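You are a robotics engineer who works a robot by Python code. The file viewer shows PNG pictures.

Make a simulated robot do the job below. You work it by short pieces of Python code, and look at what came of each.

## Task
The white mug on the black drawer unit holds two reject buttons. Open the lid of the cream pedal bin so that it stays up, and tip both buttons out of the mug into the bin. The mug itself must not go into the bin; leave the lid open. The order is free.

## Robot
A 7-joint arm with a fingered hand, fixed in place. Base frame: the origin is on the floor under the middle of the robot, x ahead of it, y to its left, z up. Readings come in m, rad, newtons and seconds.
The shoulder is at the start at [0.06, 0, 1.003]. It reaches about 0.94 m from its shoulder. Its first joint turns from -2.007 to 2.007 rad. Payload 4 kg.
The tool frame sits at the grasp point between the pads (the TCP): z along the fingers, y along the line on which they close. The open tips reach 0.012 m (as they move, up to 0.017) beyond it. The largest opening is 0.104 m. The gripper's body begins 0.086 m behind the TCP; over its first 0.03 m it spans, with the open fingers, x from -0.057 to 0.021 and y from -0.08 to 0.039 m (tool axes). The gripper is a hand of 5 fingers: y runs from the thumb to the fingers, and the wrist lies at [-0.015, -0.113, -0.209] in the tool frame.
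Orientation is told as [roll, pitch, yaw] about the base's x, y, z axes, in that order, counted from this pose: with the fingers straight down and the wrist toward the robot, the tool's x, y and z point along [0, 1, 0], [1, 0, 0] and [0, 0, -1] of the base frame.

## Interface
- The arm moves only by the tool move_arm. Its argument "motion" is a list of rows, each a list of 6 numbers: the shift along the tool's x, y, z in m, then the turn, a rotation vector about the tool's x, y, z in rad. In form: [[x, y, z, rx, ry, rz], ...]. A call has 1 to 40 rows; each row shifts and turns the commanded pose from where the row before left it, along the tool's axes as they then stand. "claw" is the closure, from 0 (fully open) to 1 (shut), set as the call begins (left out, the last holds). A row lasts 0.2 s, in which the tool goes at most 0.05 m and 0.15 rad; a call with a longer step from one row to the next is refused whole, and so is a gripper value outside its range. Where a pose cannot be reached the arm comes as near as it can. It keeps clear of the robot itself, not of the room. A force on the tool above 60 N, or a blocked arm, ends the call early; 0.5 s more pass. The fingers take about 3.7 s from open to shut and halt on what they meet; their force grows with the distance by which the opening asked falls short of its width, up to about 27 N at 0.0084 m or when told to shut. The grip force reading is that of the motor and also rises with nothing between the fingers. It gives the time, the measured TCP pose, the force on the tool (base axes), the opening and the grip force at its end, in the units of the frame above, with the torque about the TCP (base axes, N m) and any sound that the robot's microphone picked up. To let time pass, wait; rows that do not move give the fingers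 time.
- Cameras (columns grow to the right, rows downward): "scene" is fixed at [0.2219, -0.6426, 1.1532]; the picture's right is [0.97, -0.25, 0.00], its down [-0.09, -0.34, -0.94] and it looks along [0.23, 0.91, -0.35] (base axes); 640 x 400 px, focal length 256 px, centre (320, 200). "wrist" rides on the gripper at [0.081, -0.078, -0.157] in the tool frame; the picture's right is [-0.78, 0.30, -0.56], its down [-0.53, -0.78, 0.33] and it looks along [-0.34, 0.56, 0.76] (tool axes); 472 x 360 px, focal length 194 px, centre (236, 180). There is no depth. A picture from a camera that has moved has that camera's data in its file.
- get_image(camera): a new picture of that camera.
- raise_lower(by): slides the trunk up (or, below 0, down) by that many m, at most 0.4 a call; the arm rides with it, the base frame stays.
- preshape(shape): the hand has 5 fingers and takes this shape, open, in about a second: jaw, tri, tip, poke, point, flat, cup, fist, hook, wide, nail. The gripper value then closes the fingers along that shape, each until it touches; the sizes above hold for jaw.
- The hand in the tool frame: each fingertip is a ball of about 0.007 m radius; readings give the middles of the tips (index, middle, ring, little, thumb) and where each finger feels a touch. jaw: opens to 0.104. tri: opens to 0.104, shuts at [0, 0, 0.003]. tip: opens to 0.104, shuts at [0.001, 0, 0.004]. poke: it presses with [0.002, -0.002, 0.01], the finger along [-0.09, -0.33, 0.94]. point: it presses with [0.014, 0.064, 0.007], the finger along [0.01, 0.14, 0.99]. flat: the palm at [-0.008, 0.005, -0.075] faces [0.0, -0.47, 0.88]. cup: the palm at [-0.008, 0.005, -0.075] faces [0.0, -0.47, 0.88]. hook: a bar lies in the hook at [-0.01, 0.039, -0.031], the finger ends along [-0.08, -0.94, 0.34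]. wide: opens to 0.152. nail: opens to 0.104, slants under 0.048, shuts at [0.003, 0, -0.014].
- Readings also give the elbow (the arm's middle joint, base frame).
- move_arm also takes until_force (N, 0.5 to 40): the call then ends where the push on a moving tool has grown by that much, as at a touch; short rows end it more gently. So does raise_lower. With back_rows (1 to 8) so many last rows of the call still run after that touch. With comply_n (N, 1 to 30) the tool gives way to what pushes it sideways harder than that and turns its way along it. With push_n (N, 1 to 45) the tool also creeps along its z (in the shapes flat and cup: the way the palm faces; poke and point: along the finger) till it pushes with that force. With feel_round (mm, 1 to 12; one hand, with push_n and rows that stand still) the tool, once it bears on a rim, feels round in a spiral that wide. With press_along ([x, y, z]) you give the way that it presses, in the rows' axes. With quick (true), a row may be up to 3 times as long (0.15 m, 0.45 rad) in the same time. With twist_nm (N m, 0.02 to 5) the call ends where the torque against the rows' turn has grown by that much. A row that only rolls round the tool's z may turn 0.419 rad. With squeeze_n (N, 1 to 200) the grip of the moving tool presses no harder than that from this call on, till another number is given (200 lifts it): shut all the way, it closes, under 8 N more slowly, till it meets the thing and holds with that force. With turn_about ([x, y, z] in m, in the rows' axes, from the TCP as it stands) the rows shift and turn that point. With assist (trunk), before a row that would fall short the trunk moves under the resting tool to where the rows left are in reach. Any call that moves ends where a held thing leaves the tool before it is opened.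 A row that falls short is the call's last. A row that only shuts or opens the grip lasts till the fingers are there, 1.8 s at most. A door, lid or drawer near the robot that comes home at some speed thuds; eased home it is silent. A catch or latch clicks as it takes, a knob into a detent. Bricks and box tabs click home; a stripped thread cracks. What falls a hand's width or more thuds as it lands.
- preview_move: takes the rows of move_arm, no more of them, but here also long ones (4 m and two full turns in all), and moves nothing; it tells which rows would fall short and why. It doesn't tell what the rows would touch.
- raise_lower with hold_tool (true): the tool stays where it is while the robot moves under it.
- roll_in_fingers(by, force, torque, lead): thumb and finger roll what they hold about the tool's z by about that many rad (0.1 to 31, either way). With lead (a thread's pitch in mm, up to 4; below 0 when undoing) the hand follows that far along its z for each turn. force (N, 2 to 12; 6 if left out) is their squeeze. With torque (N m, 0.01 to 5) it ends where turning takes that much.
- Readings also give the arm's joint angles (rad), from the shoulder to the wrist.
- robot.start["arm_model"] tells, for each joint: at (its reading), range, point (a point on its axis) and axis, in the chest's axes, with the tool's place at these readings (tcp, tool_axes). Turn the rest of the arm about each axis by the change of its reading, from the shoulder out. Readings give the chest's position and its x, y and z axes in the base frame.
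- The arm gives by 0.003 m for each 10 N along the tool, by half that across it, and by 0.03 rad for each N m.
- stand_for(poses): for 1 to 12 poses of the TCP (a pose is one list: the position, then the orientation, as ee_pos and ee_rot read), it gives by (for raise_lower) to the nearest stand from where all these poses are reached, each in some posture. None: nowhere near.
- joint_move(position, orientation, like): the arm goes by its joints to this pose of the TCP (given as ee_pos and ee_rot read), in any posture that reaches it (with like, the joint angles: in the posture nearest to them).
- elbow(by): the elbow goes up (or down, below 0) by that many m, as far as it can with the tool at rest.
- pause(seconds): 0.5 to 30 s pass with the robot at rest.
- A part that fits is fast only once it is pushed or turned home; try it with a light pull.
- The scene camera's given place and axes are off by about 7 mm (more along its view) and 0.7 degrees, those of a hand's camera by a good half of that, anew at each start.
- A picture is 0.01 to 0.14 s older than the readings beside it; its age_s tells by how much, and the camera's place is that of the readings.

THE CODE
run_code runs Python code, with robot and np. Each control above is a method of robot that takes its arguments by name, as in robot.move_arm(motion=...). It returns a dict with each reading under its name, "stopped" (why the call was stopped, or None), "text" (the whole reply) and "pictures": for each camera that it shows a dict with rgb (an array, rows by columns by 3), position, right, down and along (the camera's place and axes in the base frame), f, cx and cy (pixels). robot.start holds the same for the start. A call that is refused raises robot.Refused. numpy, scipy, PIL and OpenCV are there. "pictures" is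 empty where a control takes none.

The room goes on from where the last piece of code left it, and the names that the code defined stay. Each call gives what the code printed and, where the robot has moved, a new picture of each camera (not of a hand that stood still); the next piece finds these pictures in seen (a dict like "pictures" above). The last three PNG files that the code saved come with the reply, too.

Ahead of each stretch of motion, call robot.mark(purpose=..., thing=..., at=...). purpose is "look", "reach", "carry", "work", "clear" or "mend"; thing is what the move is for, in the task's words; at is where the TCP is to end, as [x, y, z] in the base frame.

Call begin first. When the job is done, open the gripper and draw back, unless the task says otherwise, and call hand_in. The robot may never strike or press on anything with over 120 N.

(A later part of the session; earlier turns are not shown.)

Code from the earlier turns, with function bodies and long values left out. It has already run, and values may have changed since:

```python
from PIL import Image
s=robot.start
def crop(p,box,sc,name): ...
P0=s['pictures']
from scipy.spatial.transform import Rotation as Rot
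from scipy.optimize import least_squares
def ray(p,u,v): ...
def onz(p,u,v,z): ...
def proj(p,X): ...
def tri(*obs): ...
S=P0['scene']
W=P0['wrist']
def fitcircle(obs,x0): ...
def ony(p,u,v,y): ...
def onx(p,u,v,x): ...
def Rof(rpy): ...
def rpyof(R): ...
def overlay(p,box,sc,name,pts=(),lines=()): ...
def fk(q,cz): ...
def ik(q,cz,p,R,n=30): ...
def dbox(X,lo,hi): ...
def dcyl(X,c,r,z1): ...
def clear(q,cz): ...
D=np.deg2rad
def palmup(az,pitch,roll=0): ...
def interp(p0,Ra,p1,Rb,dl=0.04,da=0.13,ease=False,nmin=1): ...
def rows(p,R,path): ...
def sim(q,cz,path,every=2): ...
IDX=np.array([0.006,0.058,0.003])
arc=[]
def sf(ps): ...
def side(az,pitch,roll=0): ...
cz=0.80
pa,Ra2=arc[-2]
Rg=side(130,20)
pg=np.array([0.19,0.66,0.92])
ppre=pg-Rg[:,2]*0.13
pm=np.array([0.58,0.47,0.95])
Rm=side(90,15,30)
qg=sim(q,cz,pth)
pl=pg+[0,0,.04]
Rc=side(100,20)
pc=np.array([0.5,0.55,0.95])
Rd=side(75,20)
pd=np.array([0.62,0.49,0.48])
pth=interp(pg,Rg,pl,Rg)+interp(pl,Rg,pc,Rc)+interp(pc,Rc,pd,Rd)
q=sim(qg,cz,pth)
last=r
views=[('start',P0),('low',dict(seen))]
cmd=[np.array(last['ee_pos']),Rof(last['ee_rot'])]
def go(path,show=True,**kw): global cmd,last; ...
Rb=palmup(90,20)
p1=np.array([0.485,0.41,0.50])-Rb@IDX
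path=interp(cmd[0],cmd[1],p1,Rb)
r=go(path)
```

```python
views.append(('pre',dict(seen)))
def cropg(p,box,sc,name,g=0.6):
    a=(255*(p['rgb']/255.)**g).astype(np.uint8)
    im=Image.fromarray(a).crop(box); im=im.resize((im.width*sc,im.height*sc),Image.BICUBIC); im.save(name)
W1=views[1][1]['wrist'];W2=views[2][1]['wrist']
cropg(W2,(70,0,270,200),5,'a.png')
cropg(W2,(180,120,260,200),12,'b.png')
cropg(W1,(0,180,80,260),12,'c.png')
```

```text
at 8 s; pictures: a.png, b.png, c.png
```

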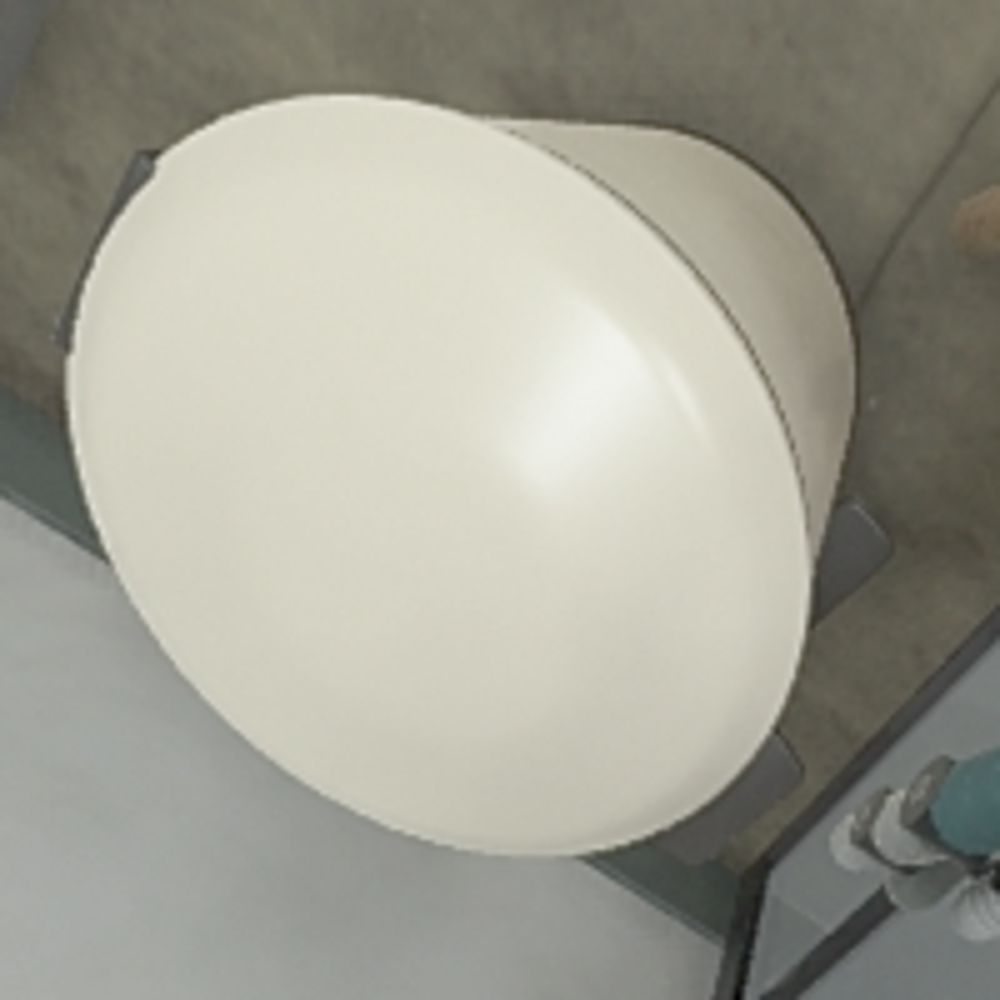

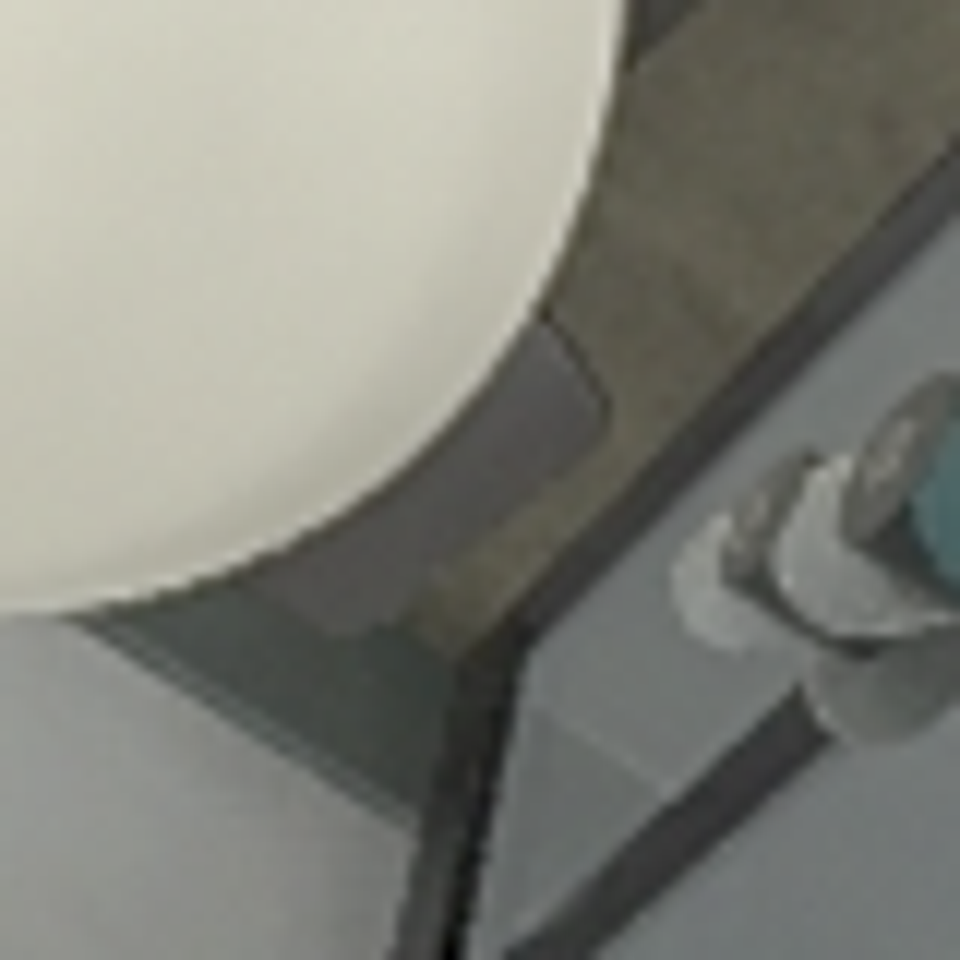

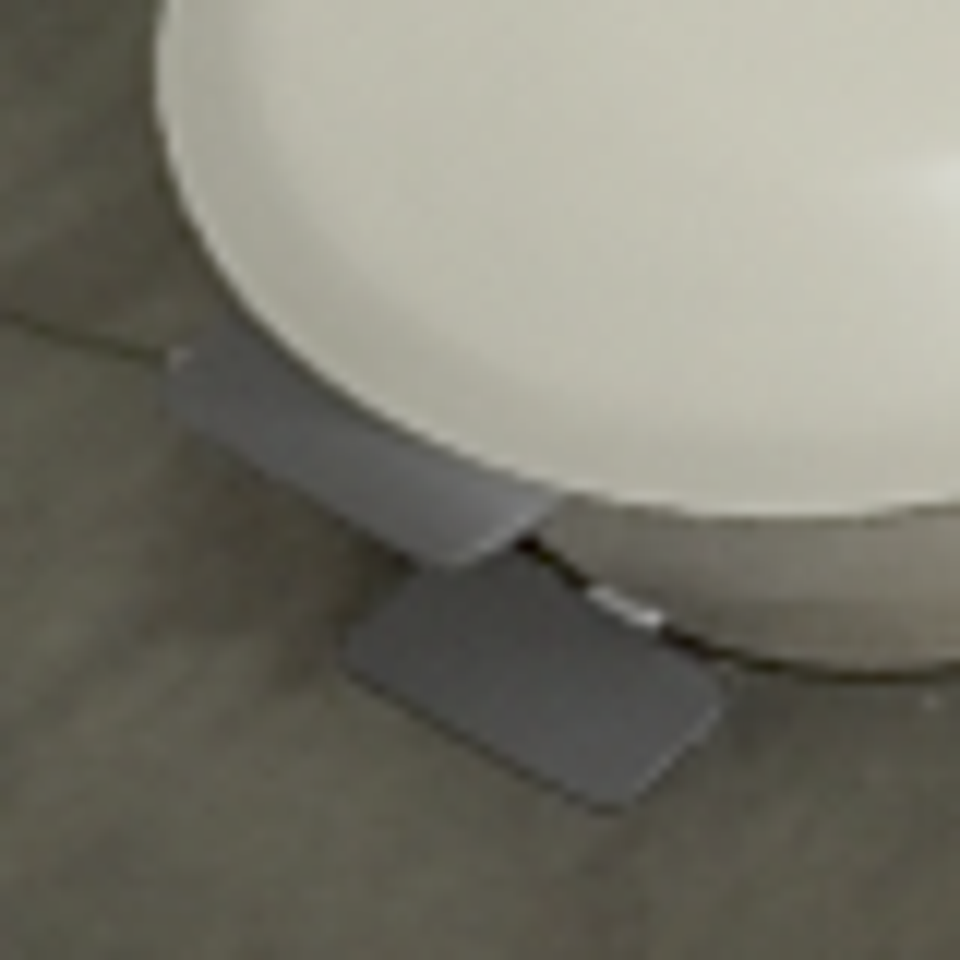

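```python
S2=views[2][1]['scene']
feat={
 'tabN':[(W,262/5,150+434/5),(W1,447/12,180+574/12),(W2,180+618/12,120+415/12),(S,270+340/8,230+295/8)],
 'tabF':[(W,164/5,150+383/5),(W1,150/12,180+385/12),(W2,180+340/12,120+650/12),(S,270+333/8,230+235/8)],
 'pedN':[(W,297/5,150+505/5),(W1,612/12,180+825/12),(W2,70+895/5,547/5)],
 'foot':[(W,305/5,150+640/5),(W2,285,106.5)],
 'knot':[(S,270+546/8,230+729/8),(W,875/5,150+694/5),(W1,195.3,295.7)],
 'corner':[(W,141.5,73.5),(W1,147.5,48),(S,451.5,249.5)],
}
for k,o in feat.items(): print(k,*tri(*o))
for k in ['tabN','tabF','pedN']: print(k,'wrist only',*tri(*feat[k][:3]))
lidpts=[(W,[(a/5,150+b/5) for a,b in [(165,270),(390,103),(578,245),(350,415)]]),
 (W1,[(157/12,180+60/12),(750/12,180+518/12),(300/12,180+365/12)]),
 (W2,[(70+a/5,b/5) for a,b in [(67,385),(335,94),(105,555),(530,856),(811,600),(775,735),(700,280),(500,125),(250,740)]])]
def corr(p,x):
    wr=p['cx']==236; v=x[:6] if wr else x[6:12]
    B=np.c_[p['right'],p['down'],p['along']]
    B2=B@Rot.from_rotvec(v[:3]).as_matrix()
    o=dict(p);o['position']=p['position']+B@v[3:];o['right'],o['down'],o['along']=B2.T;return o
def ba(feat):
    names=list(feat)
    x0=np.r_[np.zeros(12),[.61,.5,.345,.127],np.concatenate([tri(*feat[k])[0] for k in names])]
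    def res(x):
        r=list(x[:3]/0.005)+list(x[3:6]/0.003)+list(x[6:9]/0.009)+list(x[9:12]/0.006)
        for i,k in enumerate(names):
            for p,u,v in feat[k]: r+=list((proj(corr(p,x),x[16+3*i:19+3*i])-[u,v])/0.6)
        for p,pts in lidpts:
            c=corr(p,x)
            for u,v in pts:
                X=onz(c,u,v,x[14]); r.append((np.hypot(X[0]-x[12],X[1]-x[13])-x[15])/((X-c['position'])@c['along'])*c['f']/0.6)
        return r
    o=least_squares(res,x0);x=o.x
    sd=np.sqrt(np.diag(np.linalg.inv(o.jac.T@o.jac)))
    print('cams',x[:12],'lid',x[12:16],sd[12:16],'cost',o.cost)
    for i,k in enumerate(names):print(k,x[16+3*i:19+3*i],sd[16+3*i:19+3*i])
    return x
CX=ba(feat)
c=corr(W2,CX)
for z in (0.33,0.34): print('hinge',onz(c,70+145/5,150/5,z),onz(c,70+57/5,345/5,z))
```

```text
tabN [0.4618 0.4879 0.3399] [array([ 0.8, -1.4]), array([ 2. , -1.6]), array([ 1.4, -0.7]), array([-1.7, -0.1])]
tabF [0.4714 0.5555 0.3443] [array([ 1.6, -2.3]), array([ 1., -1.]), array([ 2.2, -1.8]), array([-1.8, -0.5])]
pedN [ 0.4247  0.4873 -0.0184] [array([-0.4, -0.3]), array([-0.3, -1.1]), array([ 1.8, -0.6])]
foot [ 0.3226  0.4095 -0.068 ] [array([-0.3, -0.2]), array([ 0.4, -0.2])]
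knot [0.4475 0.0123 0.4402] [array([-2.4,  0.3]), array([ 0.1, -0.8]), array([ 1.6, -1.6])]
corner [1.6703 0.8159 0.0599] [array([ 0.9, -0.6]), array([ 0.2, -0.5]), array([-1.2,  0.8])]
tabN wrist only [0.4584 0.4903 0.3349] [array([-0.4, -0.7]), array([ 0.3, -0.7]), array([ 2.2, -0.2])]
tabF wrist only [0.4683 0.5553 0.3487] [array([ 0.6, -1.7]), array([-0.6, -0.3]), array([3. , 0.1])]
pedN wrist only [ 0.4247  0.4873 -0.0184] [array([-0.4, -0.3]), array([-0.3, -1.1]), array([ 1.8, -0.6])]
cams [ 0.0016  0.0053  0.0027  0.0021 -0.0011  0.0019  0.0043 -0.0017  0.0054
 -0.0029 -0.0005 -0.0002] lid [0.6111 0.4948 0.355  0.1268] [0.0022 0.0026 0.0043 0.0014] cost 11.990467837692544
tabN [0.4633 0.4821 0.3497] [0.0018 0.0028 0.0052]
tabF [0.4732 0.5478 0.3565] [0.0018 0.0032 0.005 ]
pedN [0.4323 0.4746 0.027 ] [0.0024 0.0041 0.0144]
foot [ 0.3351  0.3996 -0.0186] [0.0039 0.0035 0.015 ]
knot [0.4485 0.0128 0.4467] [0.0026 0.0027 0.0047]
corner [1.6505 0.799  0.0845] [0.0175 0.0104 0.0161]
hinge [0.7427 0.4542 0.33  ] [0.753  0.5296 0.33  ]
hinge [0.7376 0.45   0.34  ] [0.7476 0.5233 0.34  ]
at 8 s; pictures: none, as the robot has not moved
```

```python
C=np.array([0.611,0.495,0]);fr=np.array([np.cos(D(172)),np.sin(D(172)),0]);lat=np.array([np.cos(D(82)),np.sin(D(82)),0]);UP=np.array([0,0,1.])
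Rb=palmup(86,20)
tip=C+fr*0.139+lat*(-0.068)+UP*0.324
print(tip)
path=interp(cmd[0],cmd[1],tip-Rb@IDX,Rb,dl=0.03)
sim(last['joint angles'],0.7836,path)
r=go(path)
views.append(('pre2',{k:robot.get_image(camera=k)['pictures'][k] for k in ('scene','wrist')}))
W3=views[-1][1]['wrist']
cropg(W3,(140,90,300,230),6,'a.png')
```

```text
[0.4639 0.447  0.324 ]
0 [0.476 0.432 0.53 ] [-0.37  0.96  0.32  1.59  0.64  0.38  1.53] 0.0 el [0.33 0.1  0.98] {'drawer': 0.081, 'stool': 0.135, 'bin': 0.238, 'shelf': 0.502}
2 [0.47  0.443 0.48 ] [-0.37  1.09  0.36  1.55  0.66  0.28  1.48] 0.0 el [0.35 0.11 0.95] {'drawer': 0.069, 'stool': 0.095, 'bin': 0.19, 'shelf': 0.513}
4 [0.465 0.454 0.43 ] [-0.37  1.23  0.4   1.49  0.67  0.19  1.44] 0.0 el [0.37 0.12 0.9 ] {'drawer': 0.059, 'stool': 0.065, 'bin': 0.144, 'shelf': 0.528}
6 [0.459 0.464 0.38 ] [-0.38  1.37  0.44  1.41  0.67  0.12  1.4 ] 0.0 el [0.38 0.13 0.85] {'drawer': 0.049, 'stool': 0.046, 'bin': 0.101, 'shelf': 0.544}
t: 9.6
ee_pos: [0.4586, 0.4664, 0.3817]
ee_rot: [-0.009, 1.226, -1.649]
force: [0.5, -0.5, 0.1]
ft_torque: [-0.01, 0.03, 0.0]
width: 0.1036
finger_force: 0.0
shape: jaw
fingertips: [[0.0062, 0.0575, 0.0027], [-0.0107, 0.059, 0.0033], [-0.0279, 0.0592, -0.0007], [-0.0436, 0.0571, -0.0195], [-0.0003, -0.0588, 0.0026]]
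joint angles: [-0.382, 1.367, 0.442, 1.414, 0.681, 0.12, 1.389]
elbow: [0.3778, 0.1277, 0.8556]
joints allow a turn about the tool's z of: [2.269, -6.283]
trunk travel left (down, up): [-0.363, 0.627]
chest position: [0.0015, 0.0011, 0.7841]
chest axes: [[1.0, 0.0, -0.0017], [0.0, 1.0, -0.0018], [0.0017, 0.0018, 1.0]]
err [-0.0005  0.002   0.0022] [0.0045 0.0027 0.0001] stopped None {'drawer': 0.047, 'stool': 0.049, 'bin': 0.104, 'shelf': 0.543}
at 10 s; pictures: scene, wrist, a.png
```

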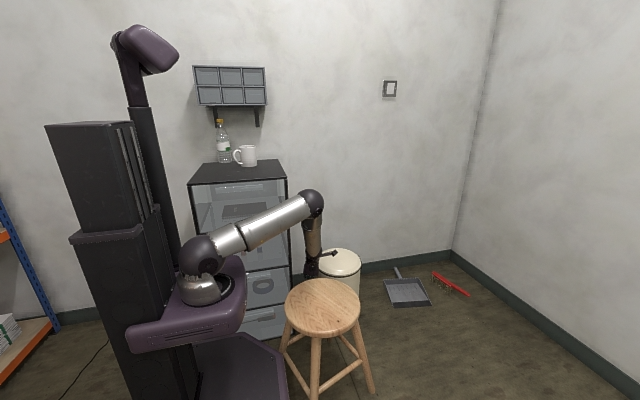

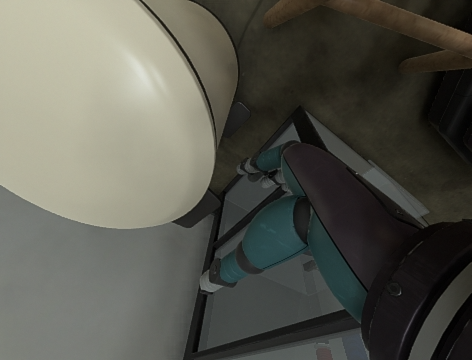

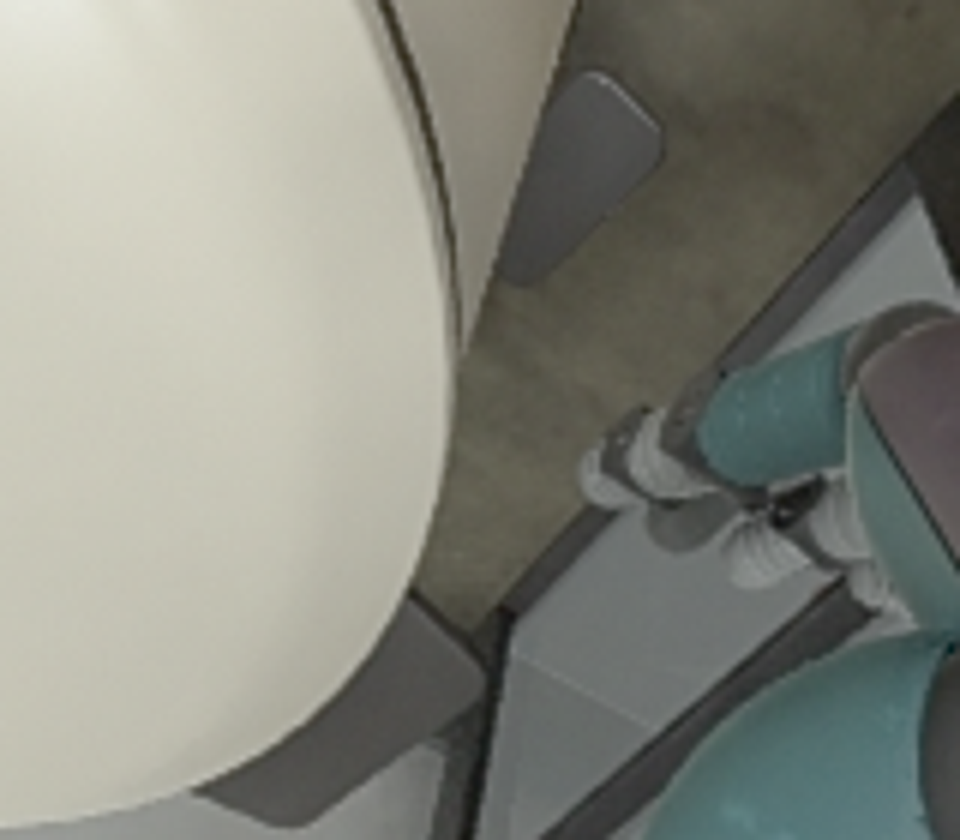

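```python
feat['tabN'].append((W3,140+494/6,90+684/6));feat['tabF'].append((W3,140+293/6,90+838/6));feat['pedN'].append((W3,140+673/6,90+142/6));feat['foot'].append((W3,300.5,105))
lidpts.append((W3,[(140+a/6,90+b/6) for a,b in [(0,829),(190,790),(412,588),(455,380),(376,0)]]))
CX=ba(feat)
c=corr(W3,CX)
Rm=Rof(last['ee_rot']);pm=np.array(last['ee_pos'])
tips=[pm+Rm@t for t in last['fingertips']];print(np.array(tips))
circ=lambda c,r,z:[np.array([c[0]+r*np.cos(a),c[1]+r*np.sin(a),z]) for a in np.linspace(0,2*np.pi,73)]
overlay(c,(0,0,330,300),3,'a.png',tips,[circ(CX[12:14],CX[15],CX[14])[18:60],circ(CX[12:14],.122,0.0),circ(CX[12:14],.122,0.325)[18:60]])
c2=corr(W2,CX)
for z in (0.34,0.35,0.36): print('hinge',onz(c2,70+150/5,155/5,z),onz(c2,70+62/5,345/5,z))
```

```text
cams [ 0.003   0.0079  0.0034  0.0006  0.      0.0011  0.0054 -0.001   0.0054
 -0.0034 -0.0009 -0.0002] lid [0.6112 0.4943 0.3568 0.1264] [0.0017 0.002  0.0027 0.0007] cost 18.495382552672826
tabN [0.4639 0.4806 0.3556] [0.0017 0.0023 0.0032]
tabF [0.473  0.5471 0.3568] [0.0017 0.0024 0.0029]
pedN [0.4337 0.4725 0.038 ] [0.0023 0.0033 0.0095]
foot [ 0.3369  0.3975 -0.0145] [0.0036 0.0028 0.0105]
knot [0.4485 0.0134 0.4481] [0.0024 0.0026 0.0043]
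corner [1.6488 0.7965 0.0893] [0.0168 0.009  0.0154]
[[0.4634 0.4491 0.3267]
 [0.4466 0.4504 0.3251]
 [0.4292 0.4477 0.3263]
 [0.4123 0.4319 0.3347]
 [0.46   0.4887 0.4362]]
hinge [0.7369 0.4511 0.34  ] [0.7469 0.523  0.34  ]
hinge [0.7318 0.4469 0.35  ] [0.7415 0.5168 0.35  ]
hinge [0.7267 0.4427 0.36  ] [0.7361 0.5105 0.36  ]
at 10 s; pictures: a.png
```

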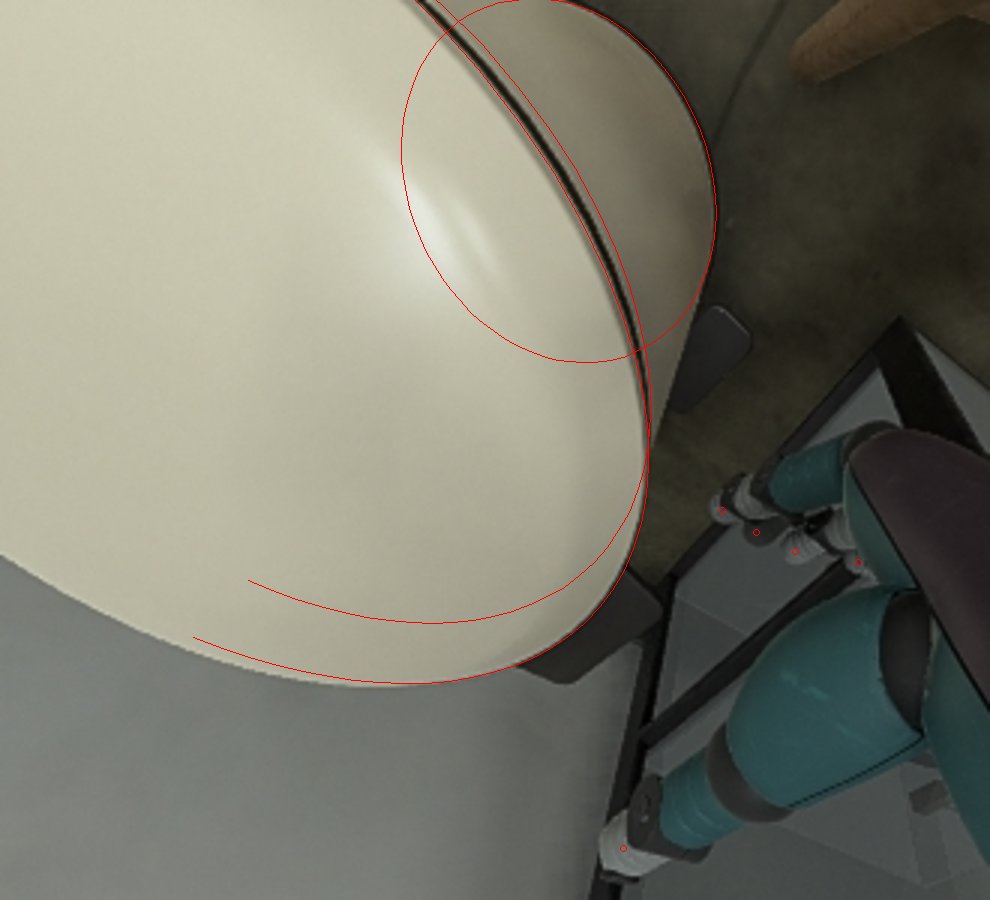

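```python
C=np.array([0.6112,0.4943,0]);H=C-0.128*fr+UP*0.348
bias=np.array([-0.0005,0.002,0.002])
def arcpose(th,rho,l=-0.012):
    e=fr*np.cos(D(th))+UP*np.sin(D(th));n=-fr*np.sin(D(th))+UP*np.cos(D(th))
    tip=H+rho*e-0.008*n+l*lat-bias
    Rr=palmup(86-40*max(0,th-10)/90,20-14*max(0,th-10)/90)
    return tip-Rr@IDX,Rr
robot.mark(purpose="work",thing="lid of the cream pedal bin",at=[float(a) for a in arcpose(98,0.26)[0]])
tip=C+fr*0.137+lat*(-0.014)+UP*0.329-bias
path=interp(cmd[0],cmd[1],tip-Rb@IDX,Rb,dl=0.015)
path+=[arcpose(th,0.265) for th in (0,2,4,7,10)]
r=go(path)
def snap(n):
    views.append((n,{k:robot.get_image(camera=k)['pictures'][k] for k in ('scene','wrist')}));return corr(views[-1][1]['scene'],CX),corr(views[-1][1]['wrist'],CX)
Sx,Wx=snap('lid10')
cropg(Wx,(140,90,300,230),6,'a.png');cropg(Sx,(280,200,400,300),8,'b.png',1)
```

```text
t: 11.9
ee_pos: [0.4725, 0.5173, 0.4391]
ee_rot: [-0.014, 1.219, -1.655]
force: [0.1, -2.8, -0.8]
ft_torque: [-0.05, 0.01, -0.03]
width: 0.1017
finger_force: 0.0
shape: jaw
fingertips: [[0.0062, 0.0575, 0.0027], [-0.0107, 0.059, 0.0033], [-0.0279, 0.0592, -0.0007], [-0.0436, 0.0571, -0.0195], [-0.0003, -0.0588, 0.0026]]
touch: [[0.0101, 0.0426, -0.0243], -, -, -, -]
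joint angles: [-0.583, 1.232, 0.26, 1.321, 0.731, 0.286, 1.593]
elbow: [0.3359, 0.1844, 0.9009]
joints allow a turn about the tool's z of: [2.094, -6.283]
trunk travel left (down, up): [-0.363, 0.627]
chest position: [0.0014, 0.0013, 0.784]
chest axes: [[1.0, 0.0, -0.0017], [-0.0001, 1.0, -0.002], [0.0017, 0.002, 1.0]]
err [ 0.0003  0.0008 -0.0006] [-0.0024  0.005  -0.0012] stopped None {'drawer': 0.052, 'stool': 0.126, 'bin': 0.141, 'shelf': 0.47}
at 12 s; pictures: scene, wrist, a.png, b.png
```

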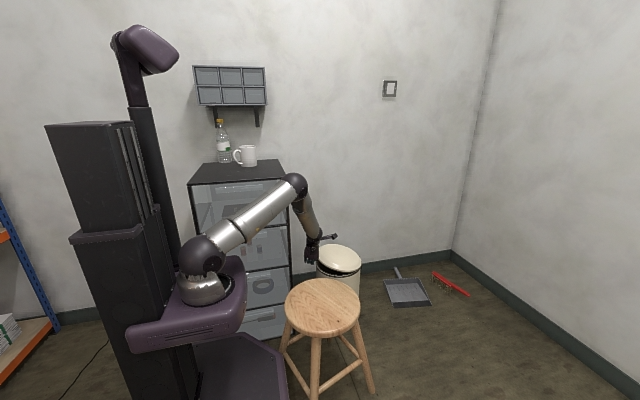

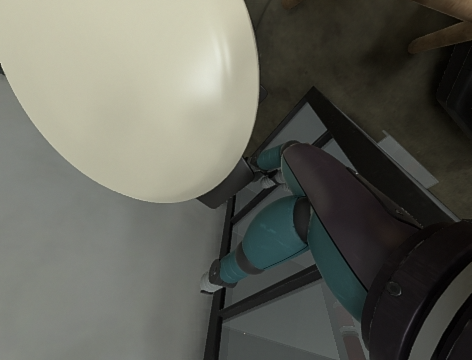

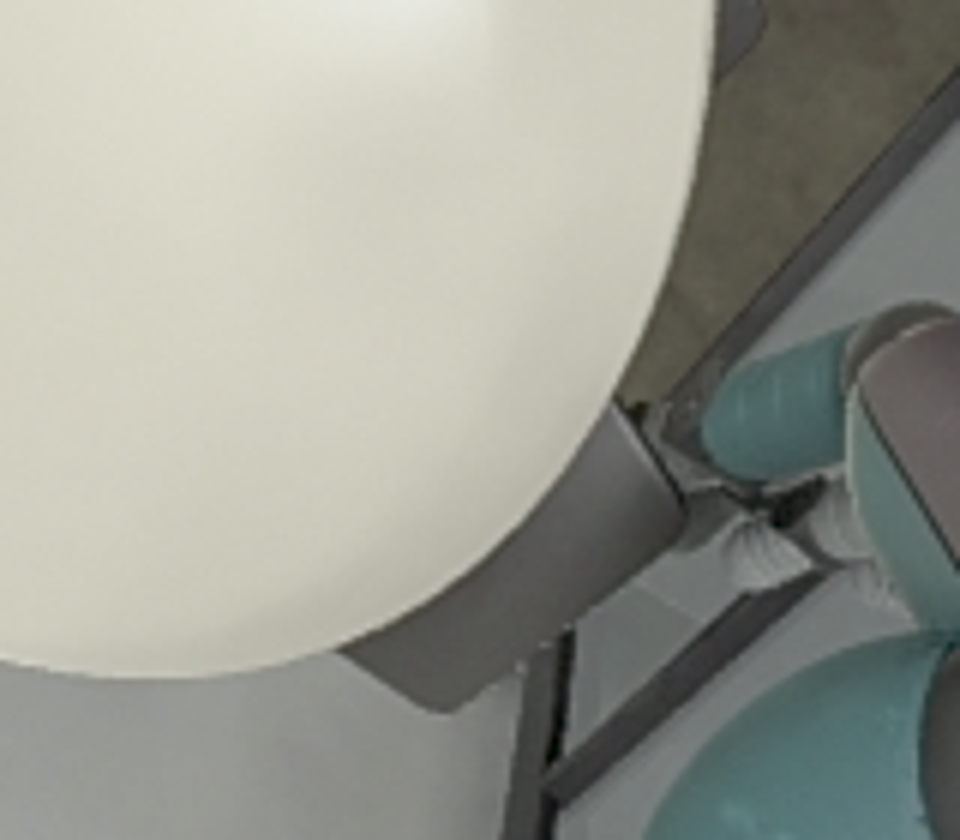

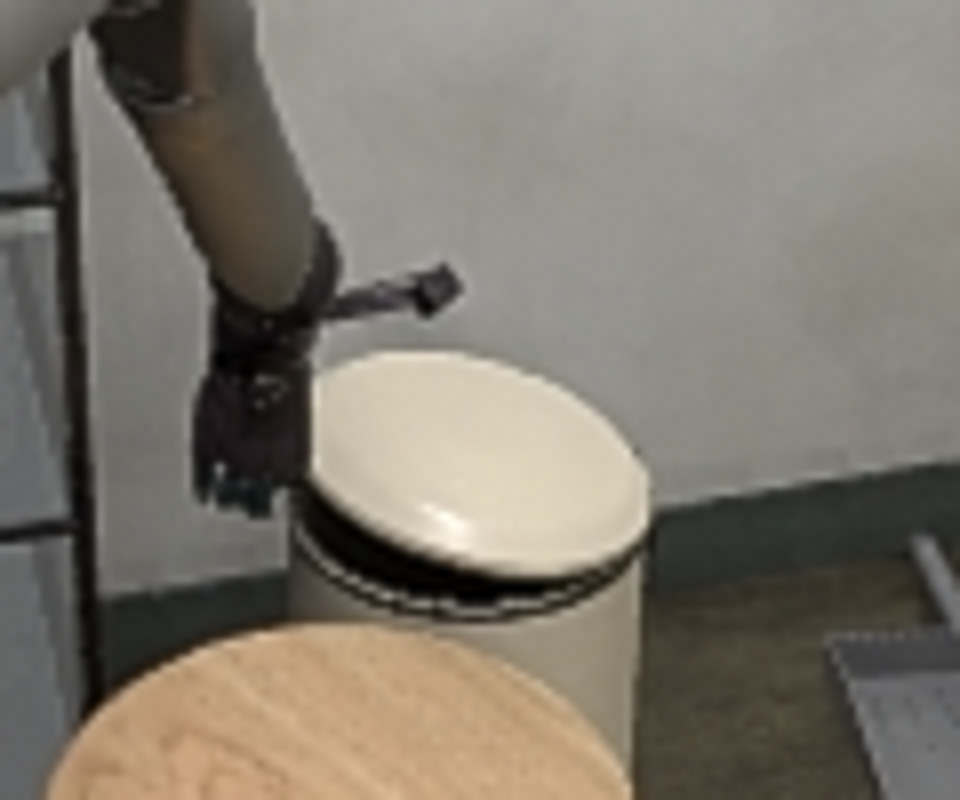

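```python
def lidpt(th,rho,l,h=0.0):
    e=fr*np.cos(D(th))+UP*np.sin(D(th));n=-fr*np.sin(D(th))+UP*np.cos(D(th));return H+rho*e+h*n+l*lat
def lidlines(th):
    return [[lidpt(th,.128+.1264*np.cos(a),.1264*np.sin(a),.008) for a in np.linspace(0,2*np.pi,73)],[lidpt(th,a,b,.007) for a,b in [(.25,-.0335),(.272,-.0335),(.272,.0335),(.25,.0335)]]]
path=[arcpose(th,0.265-0.003*(th-10)/50,-0.012-0.003*min(1,(th-10)/20)) for th in (13,17,22,27,32,37,42,47,52,57,60)]
r=go(path)
Sx,Wx=snap('lid60')
overlay(Wx,(60,0,360,300),3,'a.png',[],lidlines(61));overlay(Sx,(280,180,400,300),8,'b.png',[],lidlines(61)+[circ(C,.125,.345)])
cropg(Wx,(170,110,310,230),7,'c.png')
```

```text
t: 14.7
ee_pos: [0.6003, 0.4913, 0.6264]
ee_rot: [-0.01, 1.356, -2.039]
force: [-0.5, -0.2, 0.9]
ft_torque: [0.0, 0.04, -0.03]
width: 0.1011
finger_force: 0.1
shape: jaw
fingertips: [[0.0064, 0.0523, 0.004], [-0.0107, 0.059, 0.0033], [-0.0279, 0.0592, -0.0007], [-0.0436, 0.0571, -0.0195], [-0.0004, -0.0604, 0.0018]]
touch: [[0.0131, 0.0471, -0.0121], -, -, -, -]
joint angles: [-0.621, 0.92, 0.038, 1.306, 0.824, 0.382, 1.972]
elbow: [0.2875, 0.1623, 0.9968]
joints allow a turn about the tool's z of: [2.618, -4.887]
trunk travel left (down, up): [-0.363, 0.627]
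chest position: [0.0014, 0.0012, 0.7841]
chest axes: [[1.0, 0.0, -0.0016], [0.0, 1.0, -0.0019], [0.0016, 0.0019, 1.0]]
err [0.0018 0.0014 0.0002] [-0.0004  0.0026 -0.0008] stopped None {'drawer': 0.089, 'stool': 0.249, 'bin': 0.306, 'shelf': 0.432}
at 15 s; pictures: scene, wrist, a.png, b.png, c.png
```

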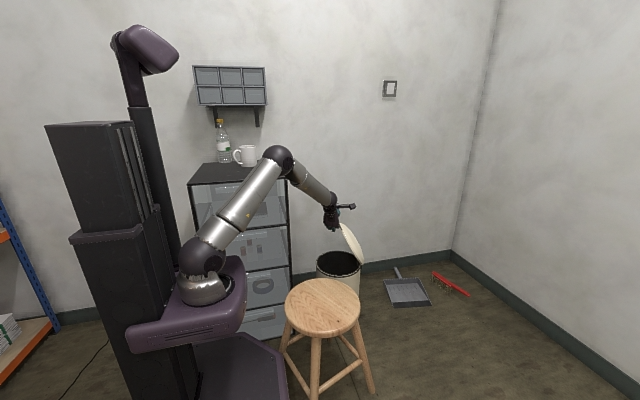

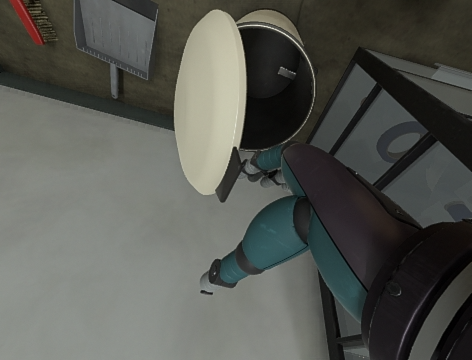

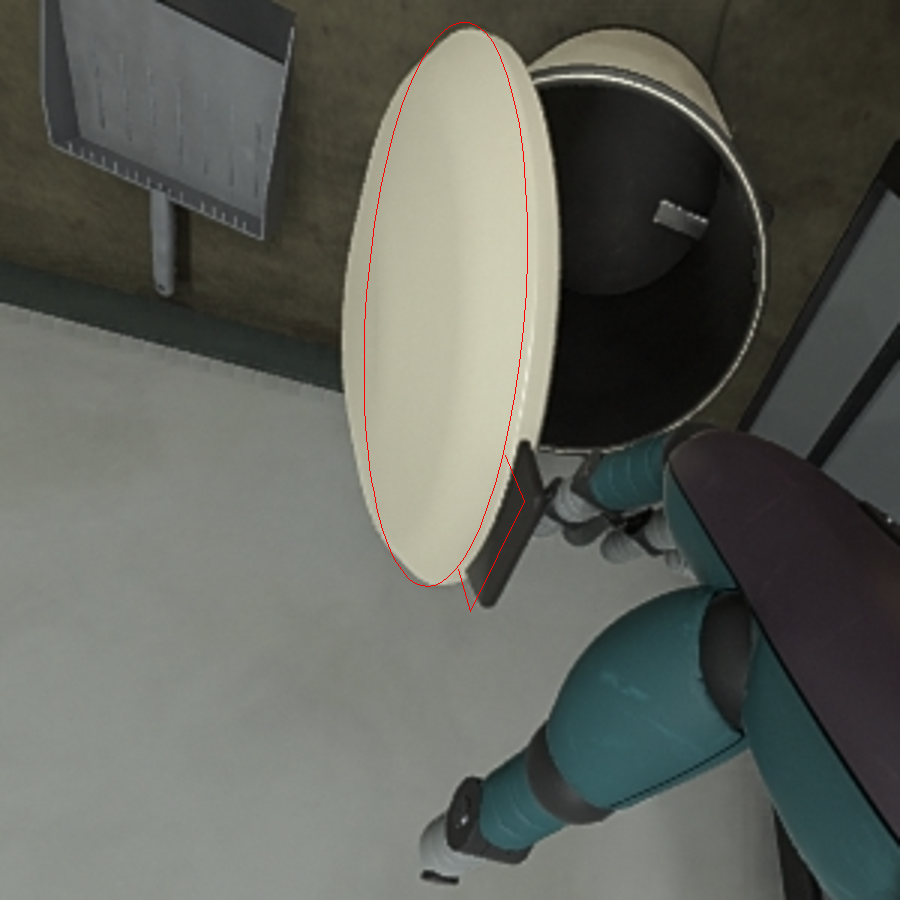

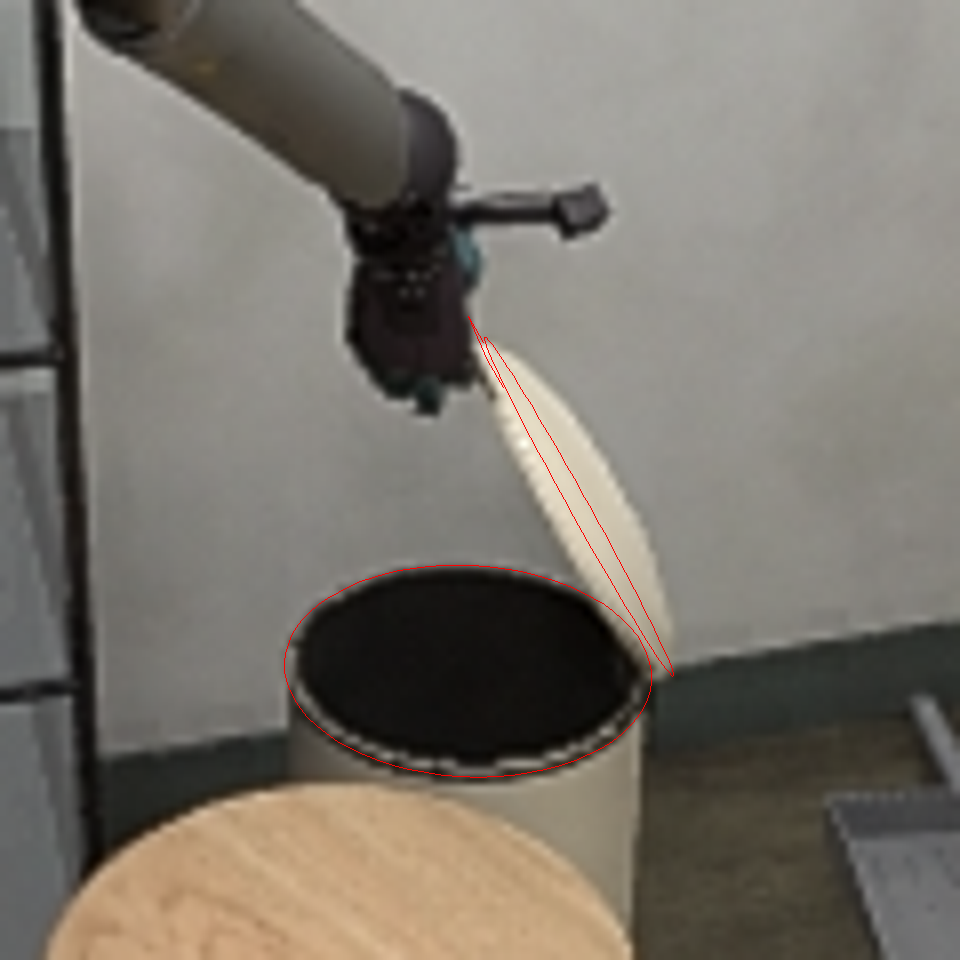

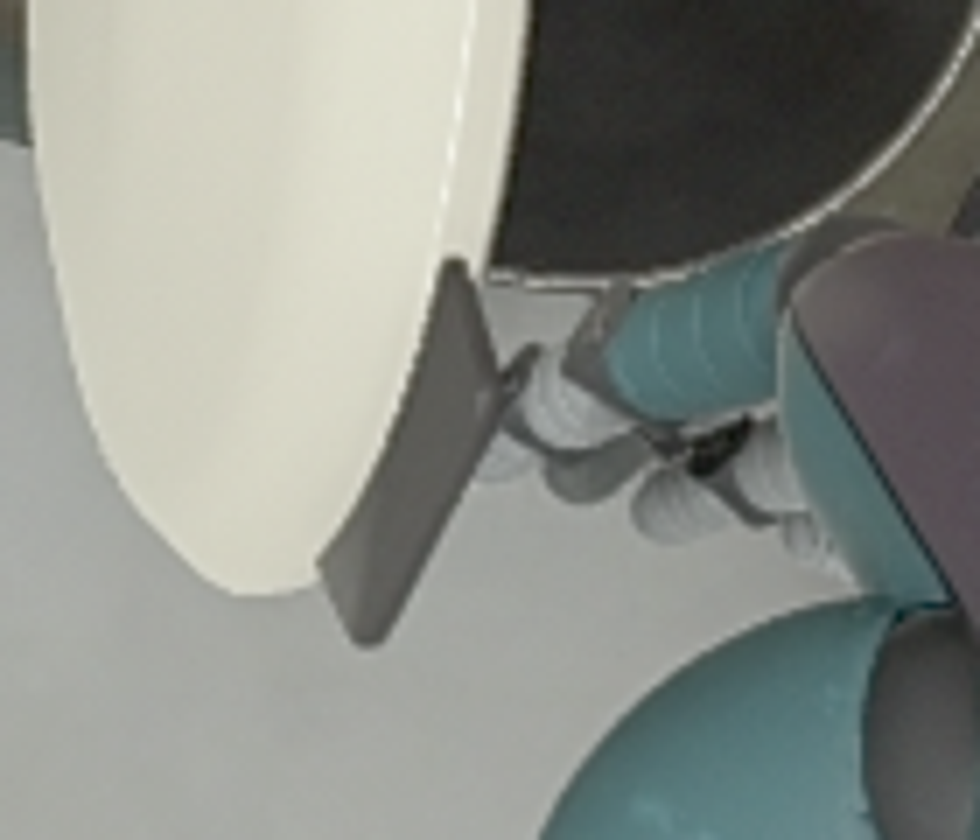

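```python
def polar(t):
    X=np.array(last['ee_pos'])+Rof(last['ee_rot'])@t-H;return np.round([np.rad2deg(np.arctan2(X[2],X@fr)),np.hypot(X[2],X@fr),X@lat],4)
print(last['touch'],polar([0.0131, 0.0471, -0.0121]),polar(last['fingertips'][0]))
path=[arcpose(th,0.262,-0.015) for th in (63,67,72,77,81,85,88,90)]
print(robot.preview_move(motion=rows(*cmd,path+[arcpose(th,0.262,-0.015) for th in (95,100,103,106,109)]))['text'])
r=go(path)
print(polar(last['fingertips'][0]))
Sx,Wx=snap('lid90')
overlay(Wx,(100,0,400,300),3,'a.png',[],lidlines(89));overlay(Sx,(290,180,410,300),8,'b.png',[],lidlines(89)+[circ(C,.125,.345)])
cropg(Wx,(170,110,310,230),7,'c.png')
```

```text
[[0.0131, 0.0471, -0.0121], None, None, None, None] [60.5079  0.2699 -0.0293] [59.2579  0.2635 -0.0133]
every row is in reach
fingertips at the last pose, as now bent (base frame): [[0.814, 0.45, 0.603], [0.802, 0.462, 0.597], [0.788, 0.472, 0.597], [0.764, 0.471, 0.6], [0.815, 0.459, 0.715]]
t: 16.9
ee_pos: [0.7264, 0.4686, 0.665]
ee_rot: [0.006, 1.44, -2.256]
force: [1.4, -0.4, -0.4]
ft_torque: [-0.03, 0.03, 0.04]
width: 0.1027
finger_force: 0.0
shape: jaw
fingertips: [[0.0062, 0.0568, 0.0036], [-0.0107, 0.059, 0.0033], [-0.0279, 0.0592, -0.0007], [-0.0436, 0.0571, -0.0195], [-0.0004, -0.0604, 0.0018]]
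joint angles: [-0.628, 1.072, -0.166, 0.932, 0.803, 0.476, 2.269]
elbow: [0.3088, 0.1811, 0.9499]
joints allow a turn about the tool's z of: [2.094, -1.571]
trunk travel left (down, up): [-0.363, 0.627]
chest position: [0.0016, 0.0013, 0.7841]
chest axes: [[1.0, 0.0, -0.0019], [0.0, 1.0, -0.002], [0.0019, 0.002, 1.0]]
err [-0.0004  0.0004 -0.0009] [ 0.0003 -0.0013 -0.0008] stopped None {'drawer': 0.113, 'stool': 0.301, 'bin': 0.337, 'shelf': 0.44}
[88.4509  0.2603 -0.016 ]
at 17 s; pictures: scene, wrist, a.png, b.png, c.png
```

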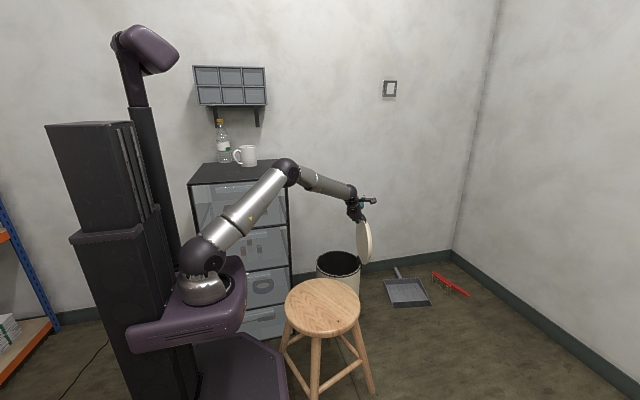

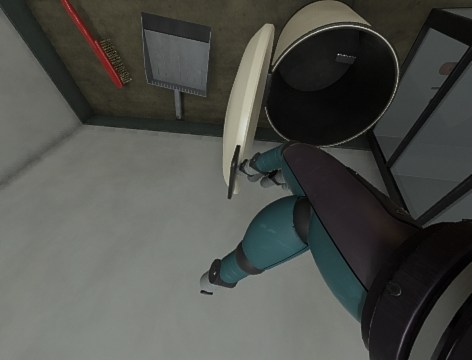

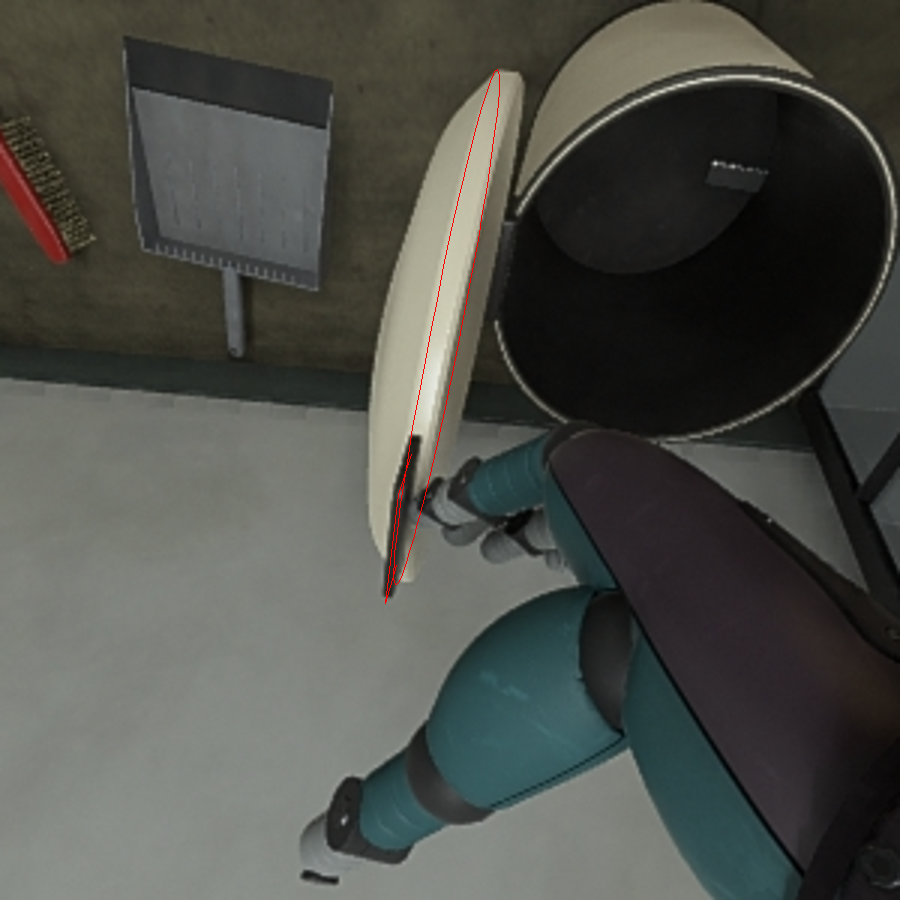

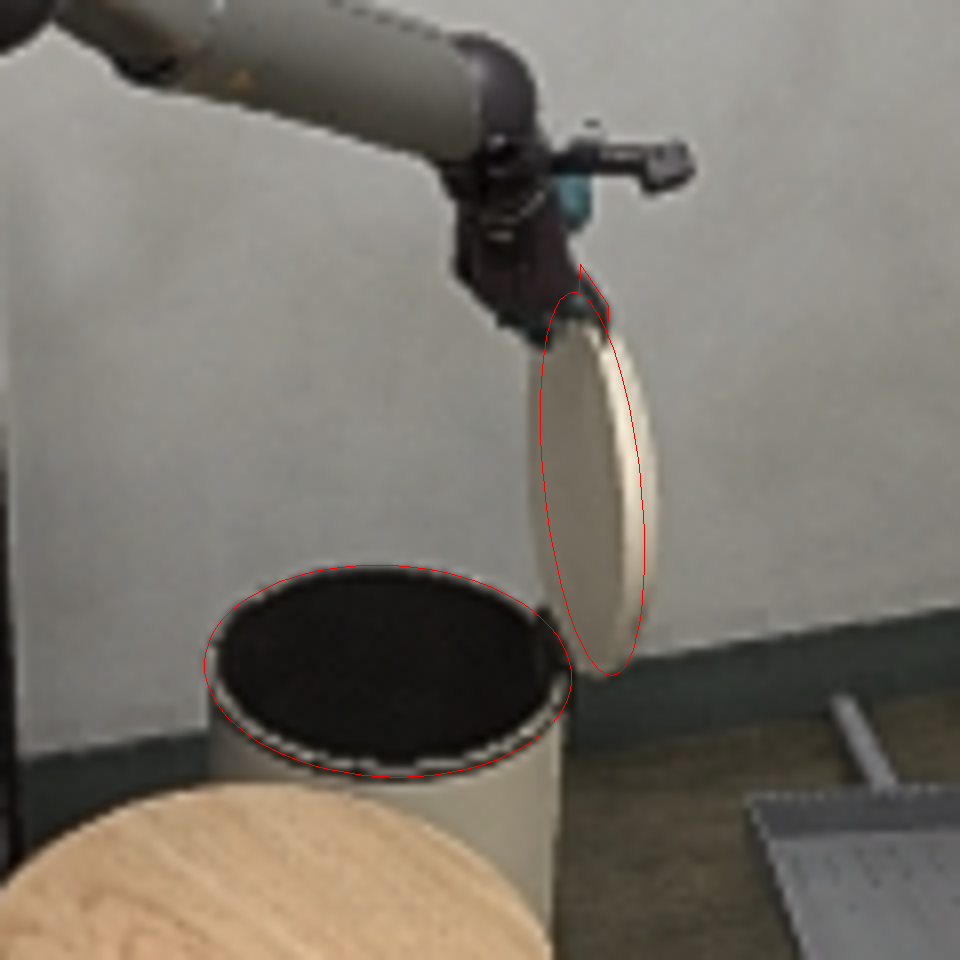

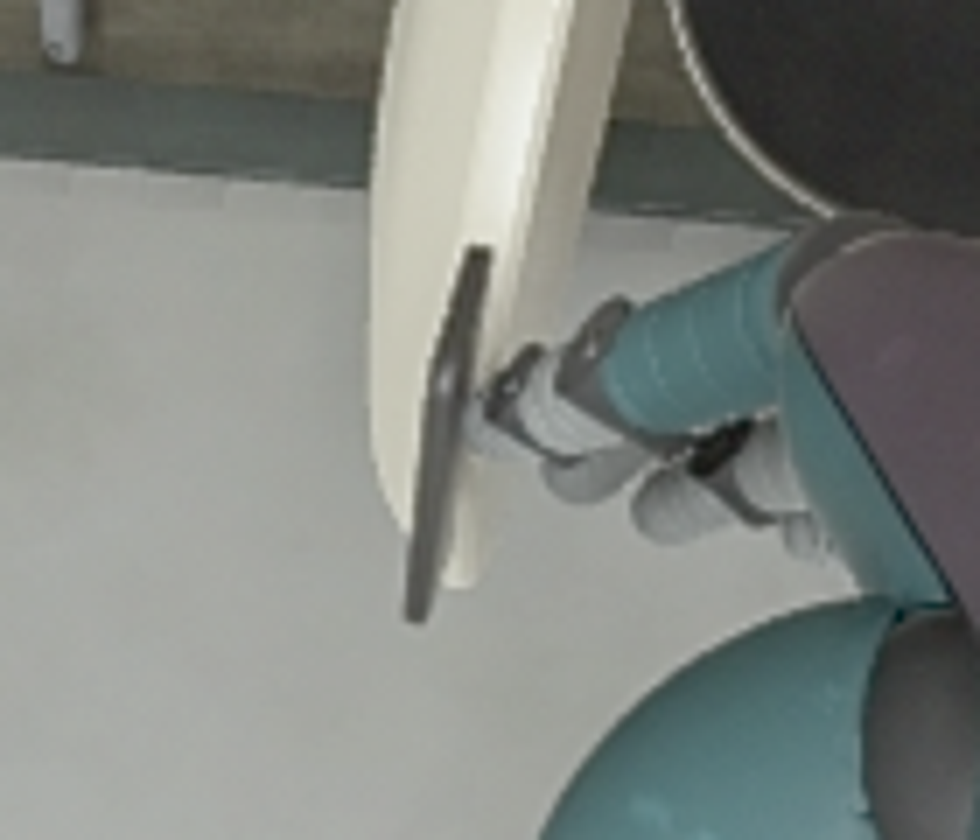

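```python
path=[arcpose(th,0.264,-0.015) for th in (92,94,96,98)]
r=go(path,until_force=2.5)
print(polar(last['fingertips'][0]))
Sx,Wx=snap('lid98')
overlay(Wx,(100,0,400,300),3,'a.png',[],lidlines(97));overlay(Sx,(290,180,410,300),8,'b.png',[],lidlines(97)+[circ(C,.125,.345)])
cropg(Wx,(170,110,310,230),7,'c.png')
```

```text
t: 18.6
ee_pos: [0.7457, 0.4653, 0.6696]
ee_rot: [-0.039, 1.449, -2.335]
force: [-0.9, -0.7, 0.2]
ft_torque: [0.06, 0.02, 0.0]
width: 0.1039
finger_force: 0.0
shape: jaw
fingertips: [[0.0066, 0.058, 0.0028], [-0.0107, 0.059, 0.0033], [-0.0279, 0.0592, -0.0007], [-0.0436, 0.0571, -0.0195], [-0.0003, -0.0587, 0.0014]]
touch: [[0.0115, 0.0583, 0.0058], -, -, -, -]
joint angles: [-0.627, 1.112, -0.201, 0.855, 0.796, 0.497, 2.334]
elbow: [0.3146, 0.1813, 0.9387]
joints allow a turn about the tool's z of: [2.094, -1.571]
trunk travel left (down, up): [-0.363, 0.627]
chest position: [0.0016, 0.0013, 0.784]
chest axes: [[1.0, 0.0, -0.0019], [0.0, 1.0, -0.002], [0.0019, 0.002, 1.0]]
stopped in row 4: the force on the tool changed by as much as was asked; the commanded pose now lies on the row's line, as far along as the tool got
err [-0.0171  0.0031  0.0031] [-0.0054  0.0113  0.027 ] stopped stopped in row 4: the force on the tool changed by as much as was asked; the commanded pose now lies on the row's line, as far along as the tool got {'drawer': 0.114, 'stool': 0.308, 'bin': 0.339, 'shelf': 0.443}
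[92.6365  0.2639 -0.017 ]
at 19 s; pictures: scene, wrist, a.png, b.png, c.png
```

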